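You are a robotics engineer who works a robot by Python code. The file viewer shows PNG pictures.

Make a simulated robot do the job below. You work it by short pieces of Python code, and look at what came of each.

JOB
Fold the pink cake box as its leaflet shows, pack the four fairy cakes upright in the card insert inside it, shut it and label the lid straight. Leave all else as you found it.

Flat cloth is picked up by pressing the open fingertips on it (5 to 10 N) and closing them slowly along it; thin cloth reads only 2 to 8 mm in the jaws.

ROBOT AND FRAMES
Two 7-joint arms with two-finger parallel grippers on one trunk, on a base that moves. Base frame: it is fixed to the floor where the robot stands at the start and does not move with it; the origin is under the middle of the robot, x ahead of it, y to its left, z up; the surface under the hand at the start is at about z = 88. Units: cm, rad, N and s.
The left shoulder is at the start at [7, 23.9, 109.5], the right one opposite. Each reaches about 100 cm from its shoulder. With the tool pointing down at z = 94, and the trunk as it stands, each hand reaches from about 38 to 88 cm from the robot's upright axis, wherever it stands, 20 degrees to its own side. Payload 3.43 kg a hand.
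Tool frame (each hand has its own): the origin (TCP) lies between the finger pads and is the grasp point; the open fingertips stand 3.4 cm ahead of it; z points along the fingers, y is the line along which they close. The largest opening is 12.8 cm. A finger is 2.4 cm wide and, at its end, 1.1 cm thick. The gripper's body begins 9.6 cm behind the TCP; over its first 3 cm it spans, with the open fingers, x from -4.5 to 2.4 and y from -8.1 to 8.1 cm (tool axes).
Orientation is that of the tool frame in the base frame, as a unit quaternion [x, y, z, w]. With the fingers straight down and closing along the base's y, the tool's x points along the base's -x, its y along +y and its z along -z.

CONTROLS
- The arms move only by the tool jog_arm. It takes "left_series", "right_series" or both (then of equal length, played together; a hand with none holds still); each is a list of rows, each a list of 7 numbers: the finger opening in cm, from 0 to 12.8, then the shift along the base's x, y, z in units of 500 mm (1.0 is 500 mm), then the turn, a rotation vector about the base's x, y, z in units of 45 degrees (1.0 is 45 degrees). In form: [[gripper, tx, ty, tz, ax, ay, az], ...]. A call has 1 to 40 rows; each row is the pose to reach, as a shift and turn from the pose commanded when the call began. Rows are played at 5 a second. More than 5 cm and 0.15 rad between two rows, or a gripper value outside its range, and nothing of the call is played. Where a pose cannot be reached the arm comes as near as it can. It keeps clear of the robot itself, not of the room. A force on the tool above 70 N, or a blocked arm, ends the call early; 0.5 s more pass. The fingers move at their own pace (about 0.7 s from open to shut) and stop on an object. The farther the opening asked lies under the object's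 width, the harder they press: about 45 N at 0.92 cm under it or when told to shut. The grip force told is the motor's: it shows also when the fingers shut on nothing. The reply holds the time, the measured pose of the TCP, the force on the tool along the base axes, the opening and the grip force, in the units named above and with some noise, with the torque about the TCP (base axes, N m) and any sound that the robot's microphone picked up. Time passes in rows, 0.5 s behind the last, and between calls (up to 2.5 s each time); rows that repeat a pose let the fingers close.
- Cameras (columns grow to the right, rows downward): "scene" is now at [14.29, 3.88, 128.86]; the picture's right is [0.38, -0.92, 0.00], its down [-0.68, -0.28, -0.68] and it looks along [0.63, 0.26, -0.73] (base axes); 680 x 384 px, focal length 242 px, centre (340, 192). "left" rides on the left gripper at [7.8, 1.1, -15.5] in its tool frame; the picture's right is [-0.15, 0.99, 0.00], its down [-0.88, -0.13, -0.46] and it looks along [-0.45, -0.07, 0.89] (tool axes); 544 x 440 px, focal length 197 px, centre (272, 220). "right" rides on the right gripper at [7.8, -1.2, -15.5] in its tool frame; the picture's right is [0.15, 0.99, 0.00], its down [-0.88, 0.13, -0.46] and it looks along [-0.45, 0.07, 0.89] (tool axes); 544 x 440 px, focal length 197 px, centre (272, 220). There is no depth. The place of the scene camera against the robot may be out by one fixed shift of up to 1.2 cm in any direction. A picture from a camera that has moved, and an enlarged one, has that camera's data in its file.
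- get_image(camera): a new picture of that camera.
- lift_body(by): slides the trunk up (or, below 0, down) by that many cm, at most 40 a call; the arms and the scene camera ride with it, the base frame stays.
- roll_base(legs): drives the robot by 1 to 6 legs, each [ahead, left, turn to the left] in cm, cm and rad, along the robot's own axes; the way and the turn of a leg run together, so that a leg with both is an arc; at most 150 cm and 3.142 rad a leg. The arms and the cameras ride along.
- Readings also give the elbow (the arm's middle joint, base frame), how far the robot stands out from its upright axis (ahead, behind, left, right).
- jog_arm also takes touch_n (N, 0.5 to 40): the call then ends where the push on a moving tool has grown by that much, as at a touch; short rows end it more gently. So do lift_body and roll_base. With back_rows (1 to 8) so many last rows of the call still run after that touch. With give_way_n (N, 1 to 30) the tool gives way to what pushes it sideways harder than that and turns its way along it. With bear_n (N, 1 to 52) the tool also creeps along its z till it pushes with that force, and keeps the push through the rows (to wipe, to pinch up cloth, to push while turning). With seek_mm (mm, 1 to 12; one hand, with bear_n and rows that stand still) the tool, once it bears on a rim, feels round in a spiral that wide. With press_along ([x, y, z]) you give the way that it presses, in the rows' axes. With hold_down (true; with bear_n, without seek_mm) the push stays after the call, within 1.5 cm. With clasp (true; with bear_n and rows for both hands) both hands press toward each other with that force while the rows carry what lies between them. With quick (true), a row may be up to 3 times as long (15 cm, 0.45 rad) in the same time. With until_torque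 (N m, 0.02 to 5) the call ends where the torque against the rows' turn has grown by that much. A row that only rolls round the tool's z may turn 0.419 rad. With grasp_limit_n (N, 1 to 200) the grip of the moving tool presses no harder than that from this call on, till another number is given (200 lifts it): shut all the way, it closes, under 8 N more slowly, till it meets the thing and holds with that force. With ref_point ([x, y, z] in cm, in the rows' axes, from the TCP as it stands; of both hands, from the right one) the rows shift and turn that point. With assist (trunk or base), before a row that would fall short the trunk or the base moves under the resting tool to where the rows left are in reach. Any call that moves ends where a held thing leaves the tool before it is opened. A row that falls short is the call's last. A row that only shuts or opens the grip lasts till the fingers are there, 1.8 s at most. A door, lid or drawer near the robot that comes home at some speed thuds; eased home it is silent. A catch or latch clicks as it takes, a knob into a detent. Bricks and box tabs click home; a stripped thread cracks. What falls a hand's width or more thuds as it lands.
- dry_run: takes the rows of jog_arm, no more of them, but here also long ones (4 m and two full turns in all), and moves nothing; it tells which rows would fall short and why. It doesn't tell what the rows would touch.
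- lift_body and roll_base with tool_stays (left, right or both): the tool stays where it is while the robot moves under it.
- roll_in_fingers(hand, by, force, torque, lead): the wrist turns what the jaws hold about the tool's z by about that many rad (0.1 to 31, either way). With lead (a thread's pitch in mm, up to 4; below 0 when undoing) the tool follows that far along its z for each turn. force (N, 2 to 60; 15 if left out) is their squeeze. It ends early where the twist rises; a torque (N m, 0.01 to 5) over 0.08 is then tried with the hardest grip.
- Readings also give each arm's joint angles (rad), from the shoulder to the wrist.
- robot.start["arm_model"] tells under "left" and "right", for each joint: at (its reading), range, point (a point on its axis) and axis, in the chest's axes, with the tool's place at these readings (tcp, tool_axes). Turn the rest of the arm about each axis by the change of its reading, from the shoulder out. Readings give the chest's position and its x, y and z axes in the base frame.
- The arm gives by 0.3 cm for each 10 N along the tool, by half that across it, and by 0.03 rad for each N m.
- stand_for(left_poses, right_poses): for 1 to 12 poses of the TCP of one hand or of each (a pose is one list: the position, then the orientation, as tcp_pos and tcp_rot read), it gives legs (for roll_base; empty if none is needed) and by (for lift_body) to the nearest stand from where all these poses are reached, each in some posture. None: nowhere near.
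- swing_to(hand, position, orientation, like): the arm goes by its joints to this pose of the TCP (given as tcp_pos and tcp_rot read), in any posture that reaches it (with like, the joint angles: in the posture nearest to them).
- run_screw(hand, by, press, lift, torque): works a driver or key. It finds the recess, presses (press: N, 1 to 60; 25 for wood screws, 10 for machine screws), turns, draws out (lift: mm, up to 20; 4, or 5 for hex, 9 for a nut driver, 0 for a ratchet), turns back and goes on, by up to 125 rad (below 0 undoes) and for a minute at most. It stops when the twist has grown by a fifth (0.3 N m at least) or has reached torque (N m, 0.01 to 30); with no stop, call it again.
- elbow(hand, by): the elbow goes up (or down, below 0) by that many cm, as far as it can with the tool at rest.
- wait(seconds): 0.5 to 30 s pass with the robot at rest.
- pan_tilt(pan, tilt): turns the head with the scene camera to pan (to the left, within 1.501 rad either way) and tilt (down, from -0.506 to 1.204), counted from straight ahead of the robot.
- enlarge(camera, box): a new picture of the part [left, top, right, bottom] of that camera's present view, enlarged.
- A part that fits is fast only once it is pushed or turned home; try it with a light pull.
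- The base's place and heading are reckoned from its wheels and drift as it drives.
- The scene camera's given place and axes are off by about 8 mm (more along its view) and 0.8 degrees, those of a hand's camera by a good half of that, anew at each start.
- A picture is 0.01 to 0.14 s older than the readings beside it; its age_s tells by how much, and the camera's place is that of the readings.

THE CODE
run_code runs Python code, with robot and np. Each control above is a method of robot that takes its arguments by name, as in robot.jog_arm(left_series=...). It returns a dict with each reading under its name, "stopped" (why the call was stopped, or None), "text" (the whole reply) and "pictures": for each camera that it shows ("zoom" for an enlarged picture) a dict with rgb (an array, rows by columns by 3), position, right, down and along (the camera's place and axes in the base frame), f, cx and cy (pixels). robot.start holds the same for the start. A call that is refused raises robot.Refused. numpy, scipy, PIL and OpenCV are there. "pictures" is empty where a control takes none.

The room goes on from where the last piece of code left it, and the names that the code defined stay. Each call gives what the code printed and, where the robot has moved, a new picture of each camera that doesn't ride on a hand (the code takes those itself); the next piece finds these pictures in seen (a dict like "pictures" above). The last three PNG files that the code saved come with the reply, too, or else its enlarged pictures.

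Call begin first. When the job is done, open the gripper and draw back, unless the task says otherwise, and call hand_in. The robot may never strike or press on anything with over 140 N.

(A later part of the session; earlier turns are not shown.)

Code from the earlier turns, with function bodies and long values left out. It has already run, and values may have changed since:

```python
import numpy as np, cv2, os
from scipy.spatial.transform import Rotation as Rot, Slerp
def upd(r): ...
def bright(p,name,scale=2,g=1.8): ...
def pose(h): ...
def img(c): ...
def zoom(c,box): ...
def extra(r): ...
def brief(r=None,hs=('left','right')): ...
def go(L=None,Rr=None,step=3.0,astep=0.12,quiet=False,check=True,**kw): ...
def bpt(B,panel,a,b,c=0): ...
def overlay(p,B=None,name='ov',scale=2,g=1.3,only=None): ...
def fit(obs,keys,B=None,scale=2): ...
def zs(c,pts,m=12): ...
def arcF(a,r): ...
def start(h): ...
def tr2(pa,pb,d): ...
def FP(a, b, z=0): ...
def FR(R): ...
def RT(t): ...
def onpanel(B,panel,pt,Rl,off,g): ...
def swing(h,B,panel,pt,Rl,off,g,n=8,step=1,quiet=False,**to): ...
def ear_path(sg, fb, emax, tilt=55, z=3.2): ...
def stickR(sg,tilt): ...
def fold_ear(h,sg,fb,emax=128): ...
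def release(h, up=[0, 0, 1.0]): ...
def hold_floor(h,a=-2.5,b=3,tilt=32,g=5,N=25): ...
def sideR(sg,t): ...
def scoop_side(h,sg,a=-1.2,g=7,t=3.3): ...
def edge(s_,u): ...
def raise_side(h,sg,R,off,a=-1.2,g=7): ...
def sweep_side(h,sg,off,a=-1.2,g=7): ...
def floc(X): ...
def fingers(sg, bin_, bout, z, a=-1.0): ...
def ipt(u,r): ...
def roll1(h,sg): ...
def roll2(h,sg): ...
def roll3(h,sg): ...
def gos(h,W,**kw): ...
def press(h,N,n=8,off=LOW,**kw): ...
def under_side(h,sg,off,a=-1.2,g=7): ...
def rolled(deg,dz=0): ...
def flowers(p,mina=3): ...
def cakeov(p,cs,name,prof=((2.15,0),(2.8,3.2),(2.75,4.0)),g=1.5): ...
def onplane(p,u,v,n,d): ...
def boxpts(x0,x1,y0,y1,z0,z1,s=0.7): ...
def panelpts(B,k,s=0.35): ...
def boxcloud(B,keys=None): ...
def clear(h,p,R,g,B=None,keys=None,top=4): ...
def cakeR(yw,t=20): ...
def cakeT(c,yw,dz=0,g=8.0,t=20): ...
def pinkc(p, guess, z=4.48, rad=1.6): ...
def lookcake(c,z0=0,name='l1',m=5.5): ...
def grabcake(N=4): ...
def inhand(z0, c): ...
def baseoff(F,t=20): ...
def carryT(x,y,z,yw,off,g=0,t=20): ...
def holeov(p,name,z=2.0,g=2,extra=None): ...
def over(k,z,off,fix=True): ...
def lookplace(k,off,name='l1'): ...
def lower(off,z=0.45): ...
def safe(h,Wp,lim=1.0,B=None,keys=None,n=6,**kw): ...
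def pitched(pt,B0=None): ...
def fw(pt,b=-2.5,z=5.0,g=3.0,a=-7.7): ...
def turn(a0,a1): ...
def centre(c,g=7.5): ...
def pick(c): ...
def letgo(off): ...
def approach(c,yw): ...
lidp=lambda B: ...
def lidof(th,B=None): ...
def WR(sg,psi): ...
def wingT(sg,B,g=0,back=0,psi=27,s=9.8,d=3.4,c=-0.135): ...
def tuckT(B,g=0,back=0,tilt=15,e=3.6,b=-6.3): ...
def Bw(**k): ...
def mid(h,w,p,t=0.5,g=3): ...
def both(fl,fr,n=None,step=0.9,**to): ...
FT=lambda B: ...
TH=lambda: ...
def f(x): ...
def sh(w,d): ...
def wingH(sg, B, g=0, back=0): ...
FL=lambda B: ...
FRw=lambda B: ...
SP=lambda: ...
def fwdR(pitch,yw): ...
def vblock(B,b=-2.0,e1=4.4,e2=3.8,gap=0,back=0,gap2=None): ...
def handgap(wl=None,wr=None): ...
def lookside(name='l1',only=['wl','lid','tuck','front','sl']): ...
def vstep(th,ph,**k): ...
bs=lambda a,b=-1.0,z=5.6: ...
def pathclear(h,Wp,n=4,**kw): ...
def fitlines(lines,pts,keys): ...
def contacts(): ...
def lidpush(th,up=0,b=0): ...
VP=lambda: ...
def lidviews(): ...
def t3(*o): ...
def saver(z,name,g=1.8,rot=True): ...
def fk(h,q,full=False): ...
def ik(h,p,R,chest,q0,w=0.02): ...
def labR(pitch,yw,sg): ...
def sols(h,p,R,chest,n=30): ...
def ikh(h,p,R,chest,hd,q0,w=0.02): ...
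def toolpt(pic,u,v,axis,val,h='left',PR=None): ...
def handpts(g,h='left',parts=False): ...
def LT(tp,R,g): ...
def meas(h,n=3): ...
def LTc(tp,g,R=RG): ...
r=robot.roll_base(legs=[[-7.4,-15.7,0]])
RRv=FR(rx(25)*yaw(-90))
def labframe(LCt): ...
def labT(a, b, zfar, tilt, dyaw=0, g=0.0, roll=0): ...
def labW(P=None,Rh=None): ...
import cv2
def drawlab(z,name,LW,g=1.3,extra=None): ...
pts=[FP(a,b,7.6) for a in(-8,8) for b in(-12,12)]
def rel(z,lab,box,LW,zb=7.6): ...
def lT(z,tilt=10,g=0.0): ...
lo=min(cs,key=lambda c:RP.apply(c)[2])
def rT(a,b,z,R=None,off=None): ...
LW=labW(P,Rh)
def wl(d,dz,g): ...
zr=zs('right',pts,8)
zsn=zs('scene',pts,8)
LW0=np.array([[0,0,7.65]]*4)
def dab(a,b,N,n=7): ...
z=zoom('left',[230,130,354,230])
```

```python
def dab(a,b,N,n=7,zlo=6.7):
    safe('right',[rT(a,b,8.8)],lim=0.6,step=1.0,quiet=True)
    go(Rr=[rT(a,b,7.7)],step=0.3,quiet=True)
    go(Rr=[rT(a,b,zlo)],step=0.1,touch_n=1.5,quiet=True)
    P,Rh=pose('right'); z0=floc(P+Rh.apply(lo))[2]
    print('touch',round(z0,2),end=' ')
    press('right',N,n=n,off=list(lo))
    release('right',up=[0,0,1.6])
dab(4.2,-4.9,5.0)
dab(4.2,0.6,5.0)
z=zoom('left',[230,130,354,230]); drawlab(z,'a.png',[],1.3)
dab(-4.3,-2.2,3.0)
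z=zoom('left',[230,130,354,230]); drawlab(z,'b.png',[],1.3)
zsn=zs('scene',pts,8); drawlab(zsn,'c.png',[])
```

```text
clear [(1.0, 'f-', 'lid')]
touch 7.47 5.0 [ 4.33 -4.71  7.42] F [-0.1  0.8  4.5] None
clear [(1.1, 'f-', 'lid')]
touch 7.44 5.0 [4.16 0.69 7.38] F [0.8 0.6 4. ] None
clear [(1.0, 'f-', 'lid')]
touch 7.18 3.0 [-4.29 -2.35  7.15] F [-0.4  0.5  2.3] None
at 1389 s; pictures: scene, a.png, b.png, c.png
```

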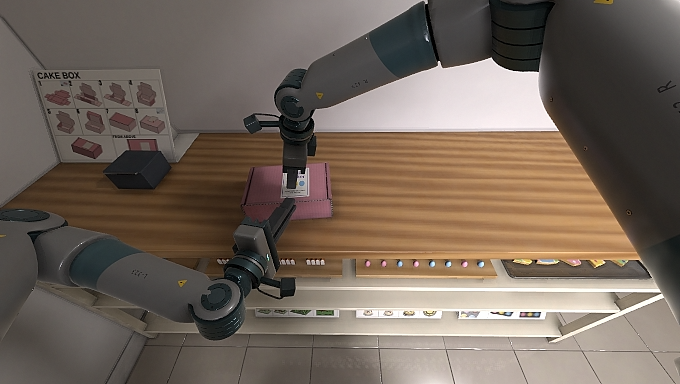

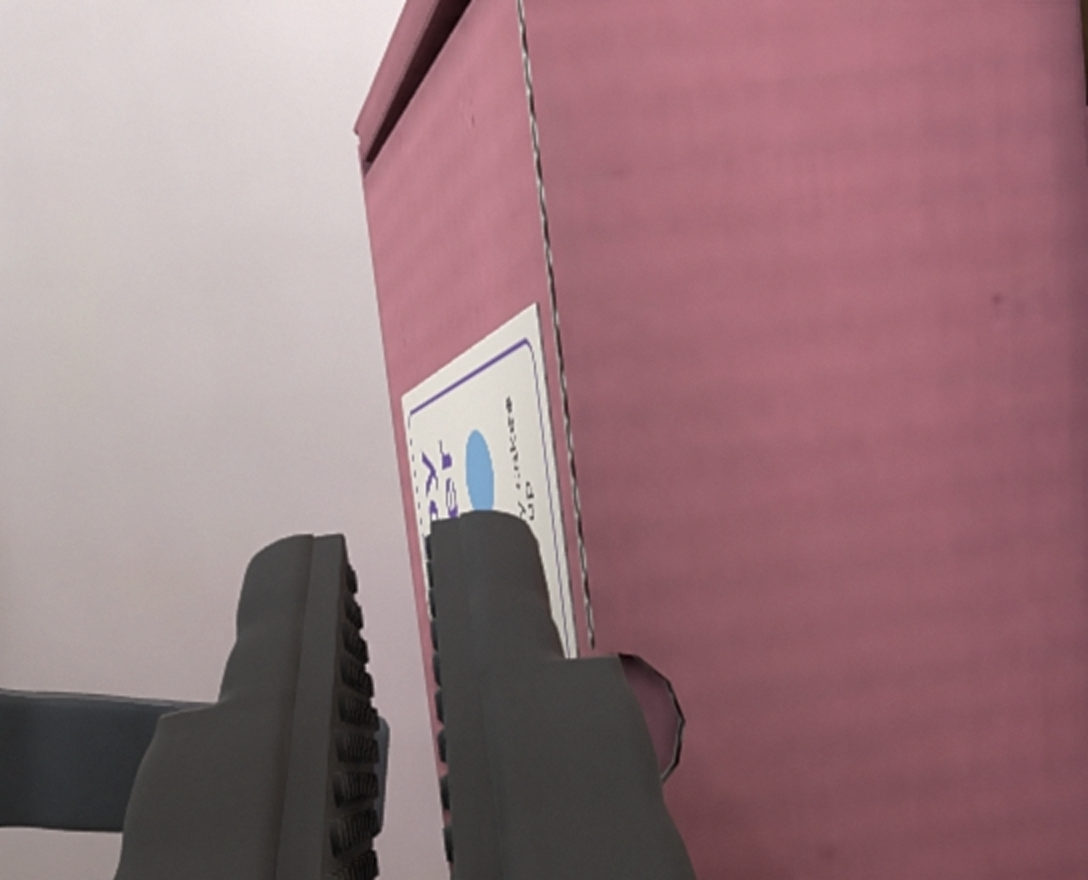

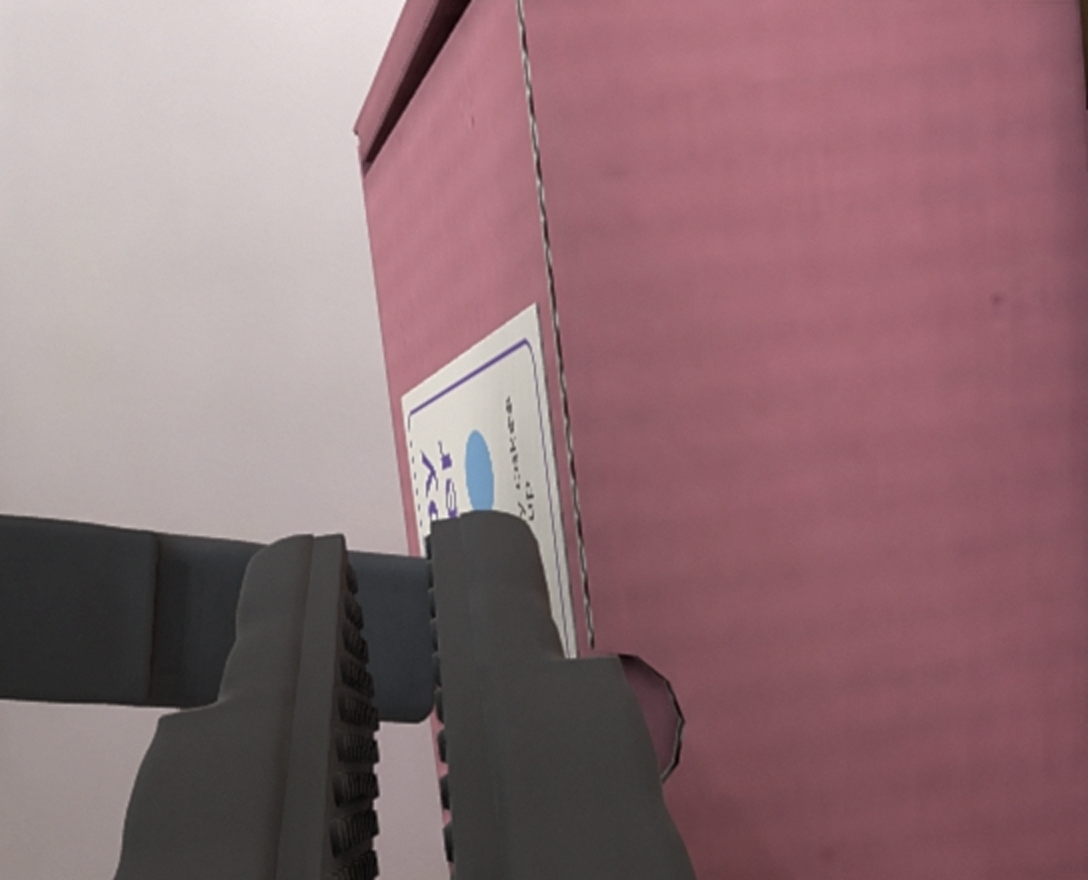

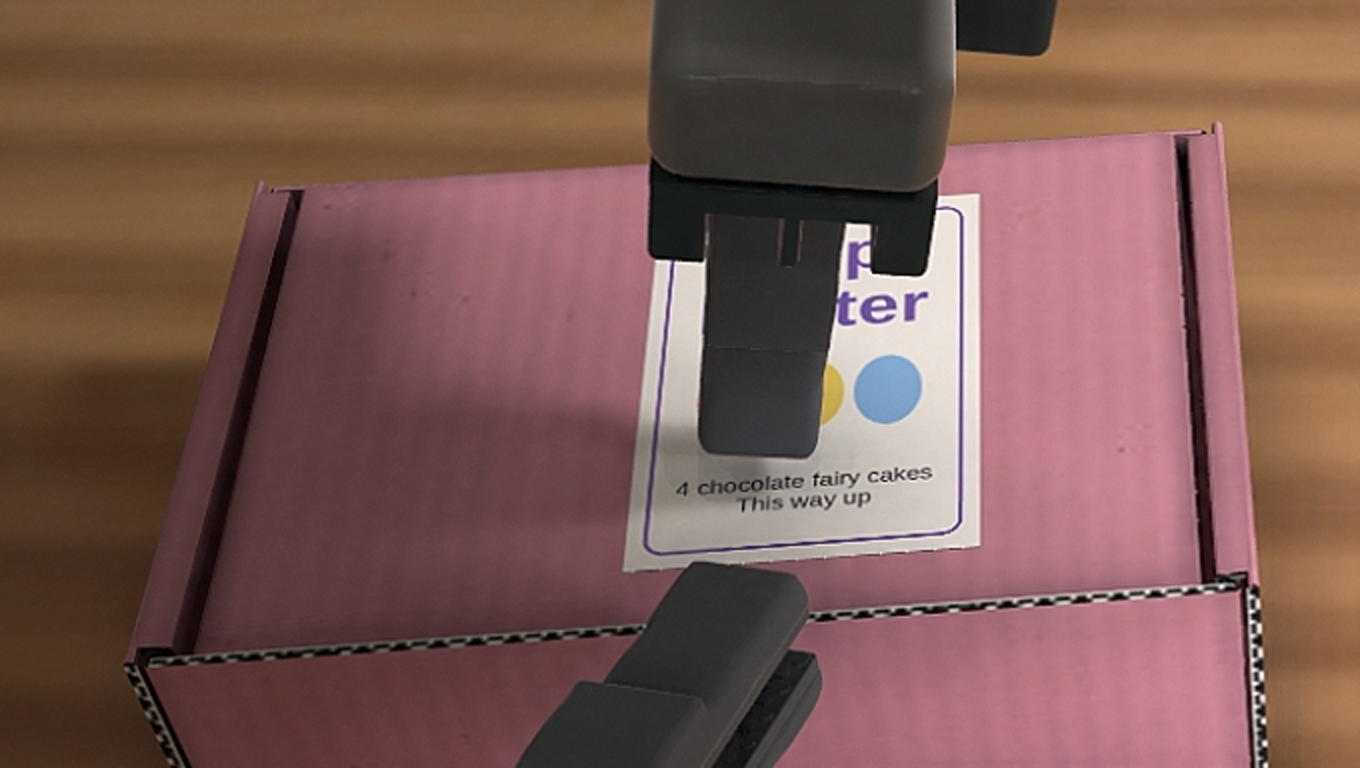

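```python
dab(-4.6,-4.9,4.0)
dab(-4.6,0.6,4.0)
dab(-0.3,-2.2,8.0,n=10)
z=zoom('left',[230,130,354,230]); drawlab(z,'b.png',[],1.3)
safe('right',[rT(4.0,-5.0,9.0)],lim=0.6,step=1.0,quiet=True)
BOXZ=[255,160,339,208]
z0_=zoom('scene',BOXZ); drawlab(z0_,'c.png',[])
```

```text
clear [(1.1, 'f-', 'lid')]
touch 7.16 4.0 [-4.65 -4.86  7.25] F [-1.  -0.3  4.2] None
clear [(1.2, 'f-', 'lid')]
touch 7.18 4.0 [-4.58  0.5   7.15] F [2.2 0.7 3.9] None
clear [(1.1, 'f-', 'lid')]
touch 7.26 8.0 [-0.19 -2.27  7.19] F [1.3 0.2 7.9] None
clear [(1.0, 'f-', 'lid')]
at 1413 s; pictures: scene, b.png, c.png
```

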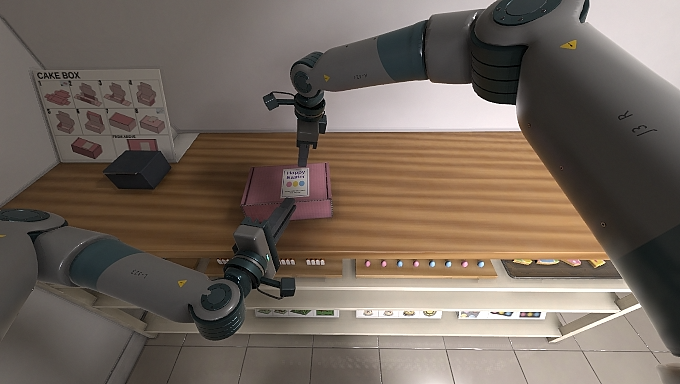

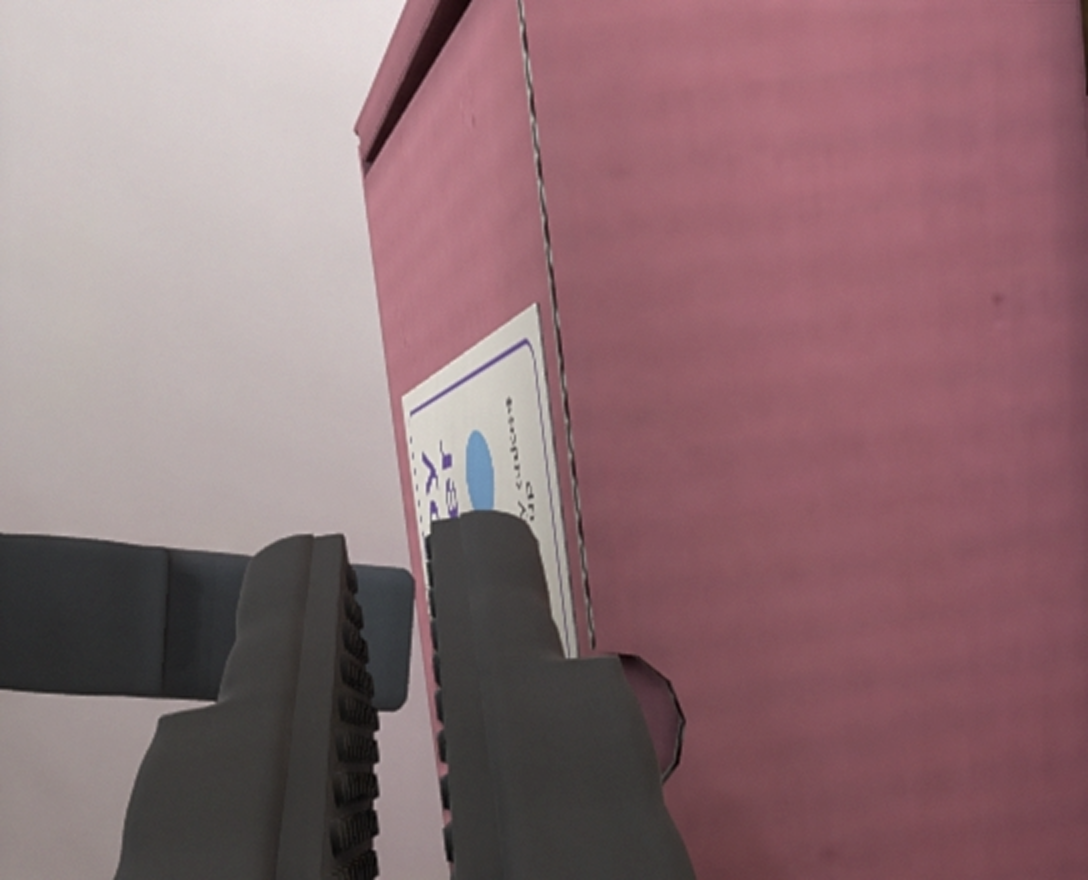

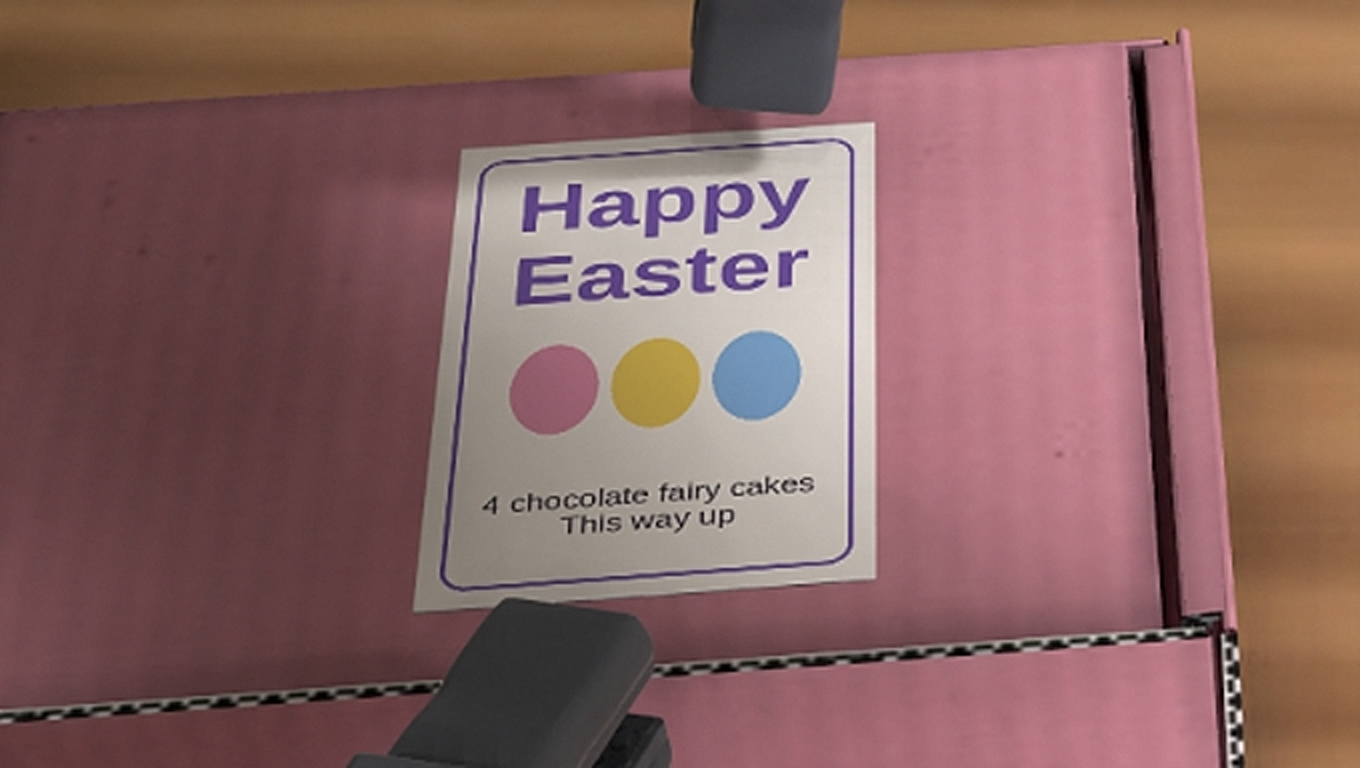

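```python
safe('right',[rT(-0.3,-2.0,8.8)],lim=0.6,step=1.0,quiet=True)
go(Rr=[rT(-0.3,-2.0,7.7)],step=0.3,quiet=True)
go(Rr=[rT(-0.3,-2.0,6.8)],step=0.1,touch_n=1.5,quiet=True)
press('right',2.0,n=5,off=list(lo))
s=start('right'); print(s[0])
fw_=FR(Rot.identity()).apply([1,0,0])
rr=go(Rr=[(s[0]+0.5*fw_,s[1],0),(s[0]+0.5*fw_,s[1],0)],step=0.06,bear_n=2.0)
P,Rh,F=meas('right',1); print(floc(P+Rh.apply(lo)),F)
z1_=zoom('scene',BOXZ)
release('right',up=[0,0,1.6])
safe('right',[rT(4.0,-5.0,9.0)],lim=0.6,step=1.0,quiet=True)
z2_=zoom('scene',BOXZ); drawlab(z2_,'c.png',[])
g0=cv2.cvtColor(z0_['rgb'],cv2.COLOR_RGB2GRAY).astype(np.float32); g2=cv2.cvtColor(z2_['rgb'],cv2.COLOR_RGB2GRAY).astype(np.float32)
for nm,(x0,y0,x1,y1) in {'label':(230,120,430,280),'box corner':(545,280,640,370),'box back corner':(540,5,620,60),'counter':(625,60,678,280)}.items():
    a=g0[y0:y1,x0:x1]; b=g2[y0:y1,x0:x1]
    print(nm,cv2.phaseCorrelate(a-a.mean(),b-b.mean(),cv2.createHanningWindow(a.shape[::-1],cv2.CV_32F)))
```

```text
clear [(1.2, 'f-', 'lid')]
2.0 [-0.33 -2.13  7.4 ] F [-0.4  0.7  2.6] None
[54.99 -8.33 11.09]
right p [55.38 -8.36 11.04] y [0.98 0.09 0.17] z [ 0.15  0.22 -0.96] F [-0.5 -1.2  2.7] M [-0.01  0.08 -0.03] op 0.0 gf 31.9 j [1.8, -0.0, -2.1, 1.3, -1.2, 0.9, -0.4]
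[ 0.06 -2.19  7.33] [-1.14 -1.16  2.17]
clear [(1.3, 'f-', 'lid')]
label ((-0.23892856826437026, -0.8557117988304697), 1.0159708180427551)
box corner ((-0.019081237756722658, -1.4445085944128522), 1.0348040872149997)
box back corner ((-0.8115687072038043, -0.8075116593612535), 0.9041472828388214)
counter ((0.18565822384876896, 0.30439115593011934), 0.6879022301567925)
at 1424 s; pictures: scene, c.png
```

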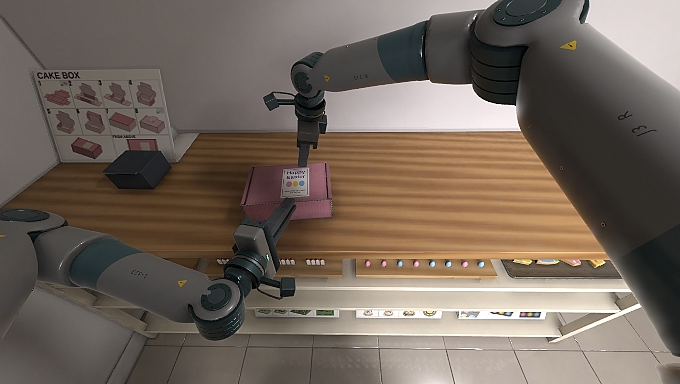

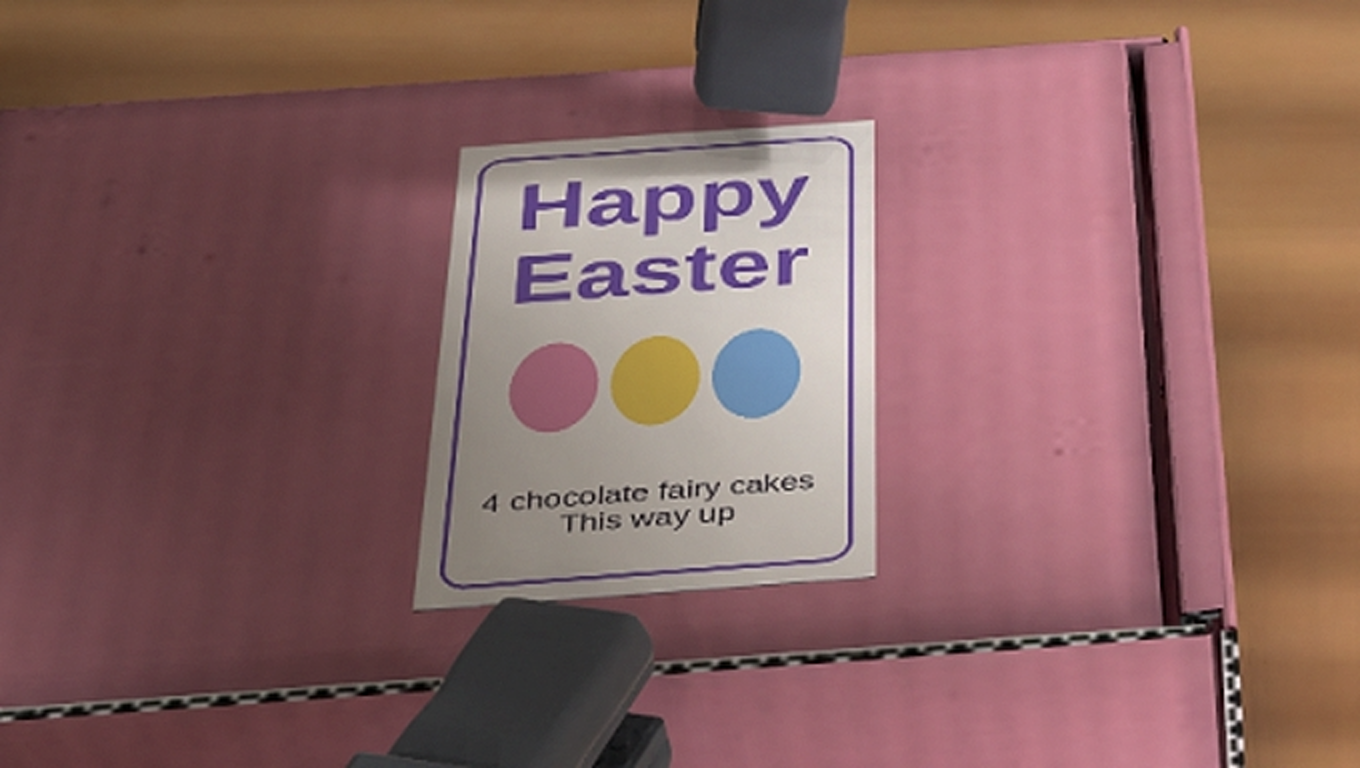

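```python
safe('right',[rT(4.0,-6,12.5),([55.5,-19,15.5],RRv,0)],lim=1.2,step=1.5)
zr=zs('right',pts,8); drawlab(zr,'a.png',[])
sl_=start('left')
safe('left',[(sl_[0]+[0.5,3,4],sl_[1],0.8),(np.array([42,18,19]),sl_[1],4)],lim=1.5,step=2.0)
zsn=zs('scene',pts+[FP(-8,-12,0),FP(-8,12,0)],8); drawlab(zsn,'b.png',[])
```

```text
clear [(2.0, 'f-', 'lid'), (4.4, 'f+', 'ir')]
right p [ 55.55 -19.11  15.69] y [ 1.    0.09 -0.  ] z [-0.04  0.42 -0.9 ] F [-0.5 -0.7  0. ] M [-0.    0.04 -0.02] op 0.0 gf 32.0 j [1.8, 0.3, -1.9, 1.4, -1.0, 1.0, -0.7]
clear [(3.2, 'f+', 'front'), (5.7, 'f+', 'front')]
left hand would fall short: row 1, 2 (row 1: joint 4 at its end (1 is at the shoulder); short by 4.0 cm and 0.0 rad; another posture of the arm reaches the last pose; with assist the robot looks for a place from which the rows are in reach)
Traceback (most recent call last):
  File "code201", line 4, in <module>
    safe('left',[(sl_[0]+[0.5,3,4],sl_[1],0.8),(np.array([42,18,19]),sl_[1],4)],lim=1.5,step=2.0)
    ~~~~^^^^^^^^^^^^^^^^^^^^^^^^^^^^^^^^^^^^^^^^^^^^^^^^^^^^^^^^^^^^^^^^^^^^^^^^^^^^^^^^^^^^^^^^^
  File "code107", line 12, in safe
    return go(**{'L' if h=='left' else 'Rr':Wp},**kw)
  File "code15", line 23, in go
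    if check and not dry(L,Rr,False): raise Short()
                                      ^^^^^^^^^^^^^
Short
at 1427 s; pictures: scene, a.png
```

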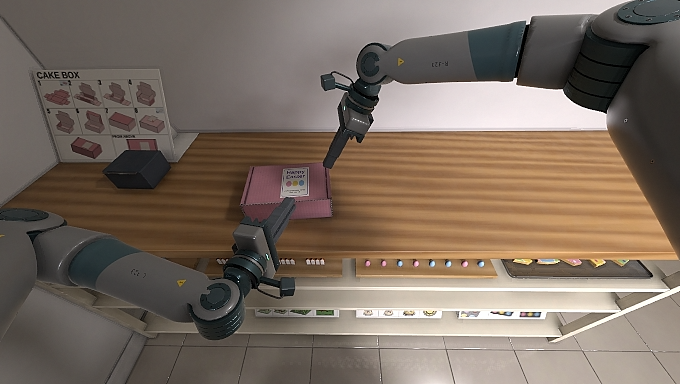

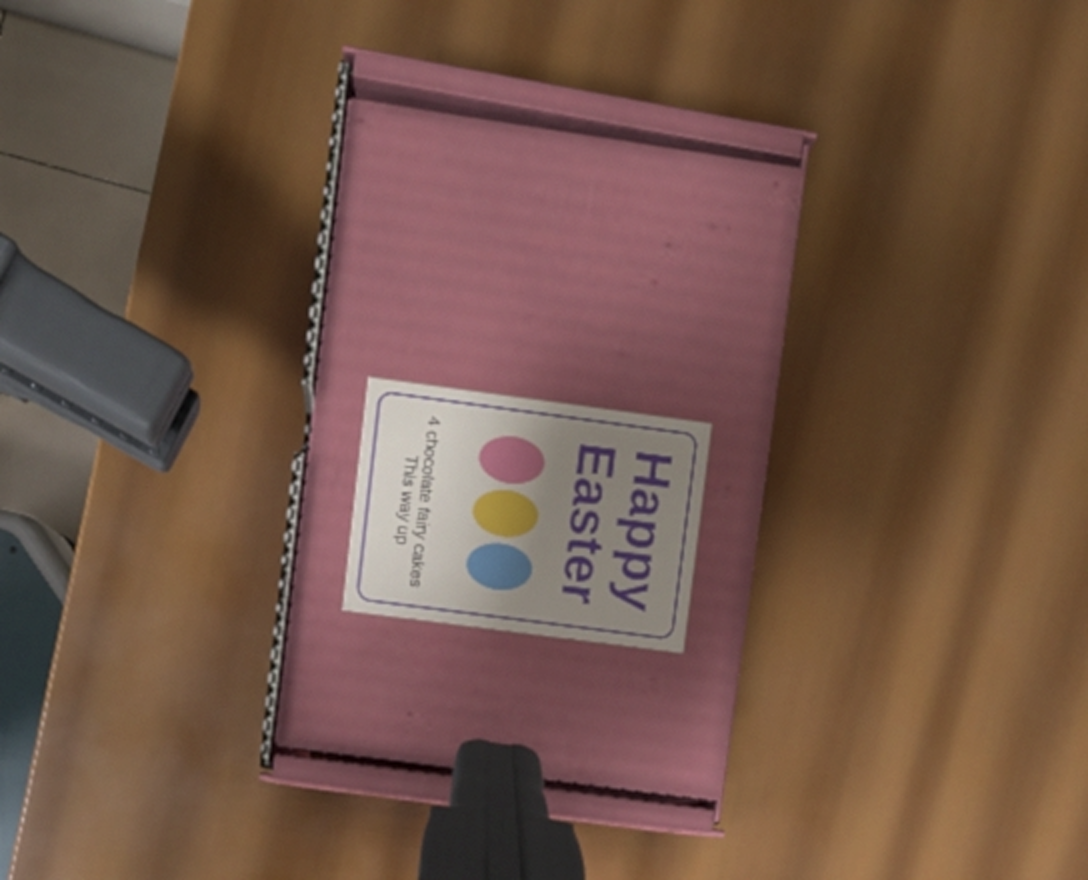

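```python
r=robot.lift_body(by=12); upd(r); C={'left':None,'right':None}; print(r['stopped']); brief(r)
sl_=start('left'); sr_=start('right')
WL=[(sl_[0]+[4,8,0],sl_[1],2),(np.array([46,27,22]),sl_[1],6)]
WRr=[(np.array([48,-36,27]),sr_[1],8)]
print(pathclear('left',WL),pathclear('right',WRr))
safe('right',WRr,lim=3)
safe('left',WL,lim=3)
zsn=zs('scene',pts+[FP(-8,-12,0),FP(-8,12,0)],8); drawlab(zsn,'b.png',[])
p=img('scene'); bright(p,'s',2,1.1)
```

```text
None
left p [41.41 -8.72 22.83] y [-0.17 -0.02 -0.98] z [ 0.96 -0.24 -0.16] F [0.6 0.5 0.7] M [-0.02 -0.01  0.06] op 0.82 gf 0.0 j [1.2, 0.8, -2.0, 2.5, -0.6, -1.6, -2.9]
right p [ 55.54 -19.07  27.51] y [ 1.    0.09 -0.  ] z [-0.04  0.42 -0.91] F [ 0.2 -0.  -0.4] M [-0.01  0.01  0.02] op 0.0 gf 32.3 j [1.8, 0.3, -1.9, 1.4, -1.0, 1.0, -0.7]
clear [(12.6, 'f+', 'lid'), (12.0, 'f+', 'il')]
clear [(16.8, 'f+', 'sr')]
12.0 16.8
clear [(16.6, 'f+', 'sr')]
right p [ 47.98 -35.9   27.22] y [ 1.    0.09 -0.  ] z [-0.04  0.42 -0.91] F [-0.6  1.4  0.6] M [0.   0.01 0.  ] op 7.99 gf 0.0 j [1.9, 0.7, -2.0, 1.8, -1.1, 1.0, -0.8]
clear [(12.6, 'f+', 'lid'), (12.0, 'f+', 'sl')]
left p [45.86 26.99 21.91] y [-0.17 -0.02 -0.98] z [ 0.96 -0.24 -0.16] F [-0.2  0.5  0.7] M [-0.04  0.01  0.03] op 6.01 gf 0.0 j [1.2, 1.6, -1.9, 2.0, -1.2, -0.5, -2.1]
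at 1435 s; pictures: scene, b.png, s.png
```

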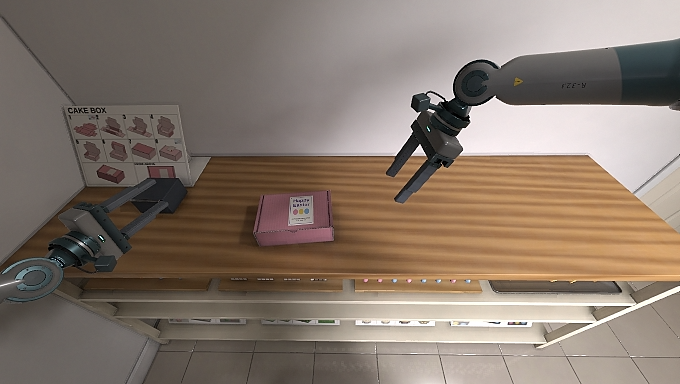

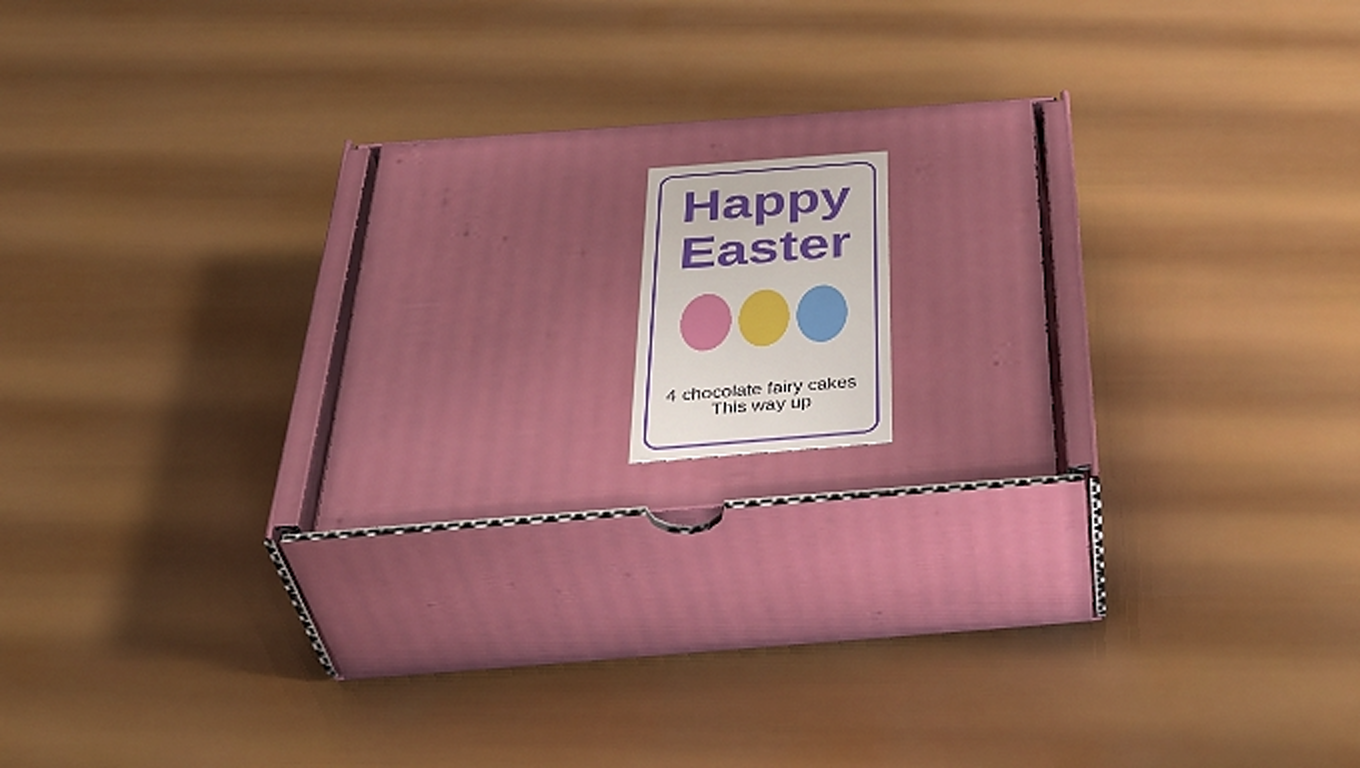

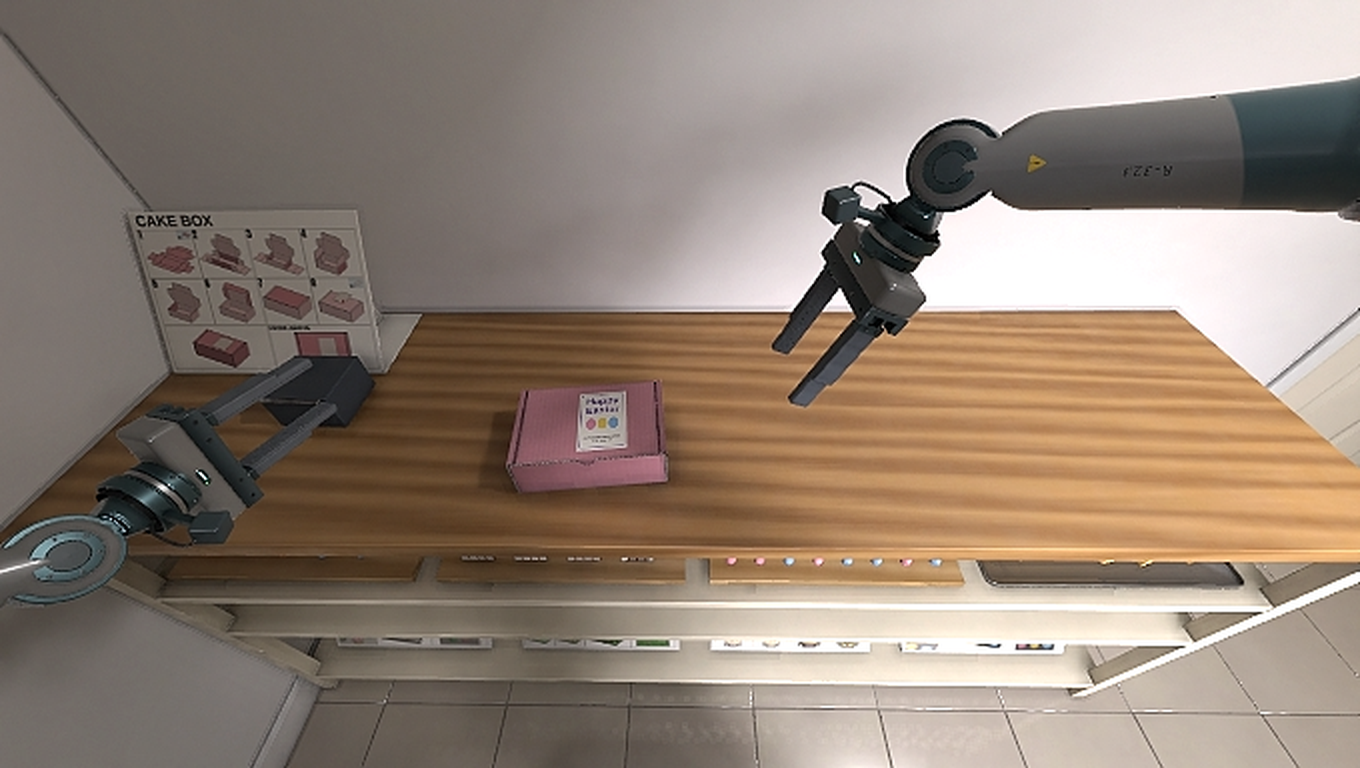

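```python
BZ=[245,182,345,252]
za=zoom('scene',BZ)
r=robot.wait(seconds=10); upd(r); print(r['stopped']); print([l for l in r['text'].split('\n') if 'sound' in l or 'opening' in l])
zb=zoom('scene',BZ); drawlab(zb,'a.png',[])
ga=cv2.GaussianBlur(cv2.cvtColor(za['rgb'],cv2.COLOR_RGB2GRAY).astype(np.float32),(0,0),1.5); gb=cv2.GaussianBlur(cv2.cvtColor(zb['rgb'],cv2.COLOR_RGB2GRAY).astype(np.float32),(0,0),1.5)
print(np.abs(ga-gb).mean(),np.percentile(np.abs(ga-gb),99.9),cv2.phaseCorrelate(ga,gb))
```

```text
None
['left_opening: 6.01', 'right_opening: 7.99']
0.2914208 3.5764222 ((-0.15975716442585508, 0.030200447072502357), 0.992492386146828)
at 1445 s; pictures: scene, a.png
```

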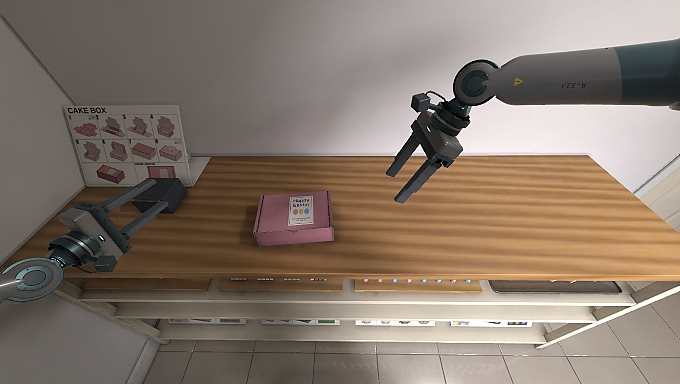

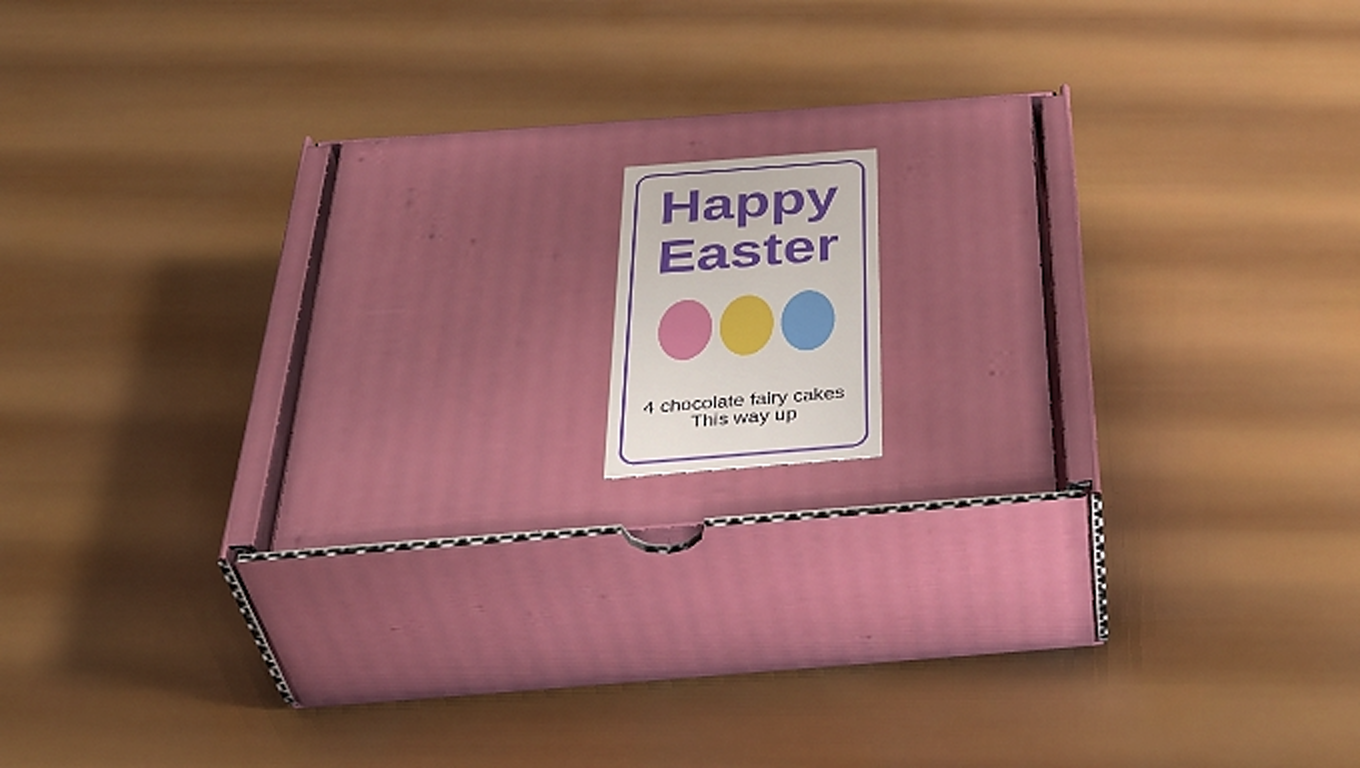

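Request:
hand_in()

```text
Handed in.
```

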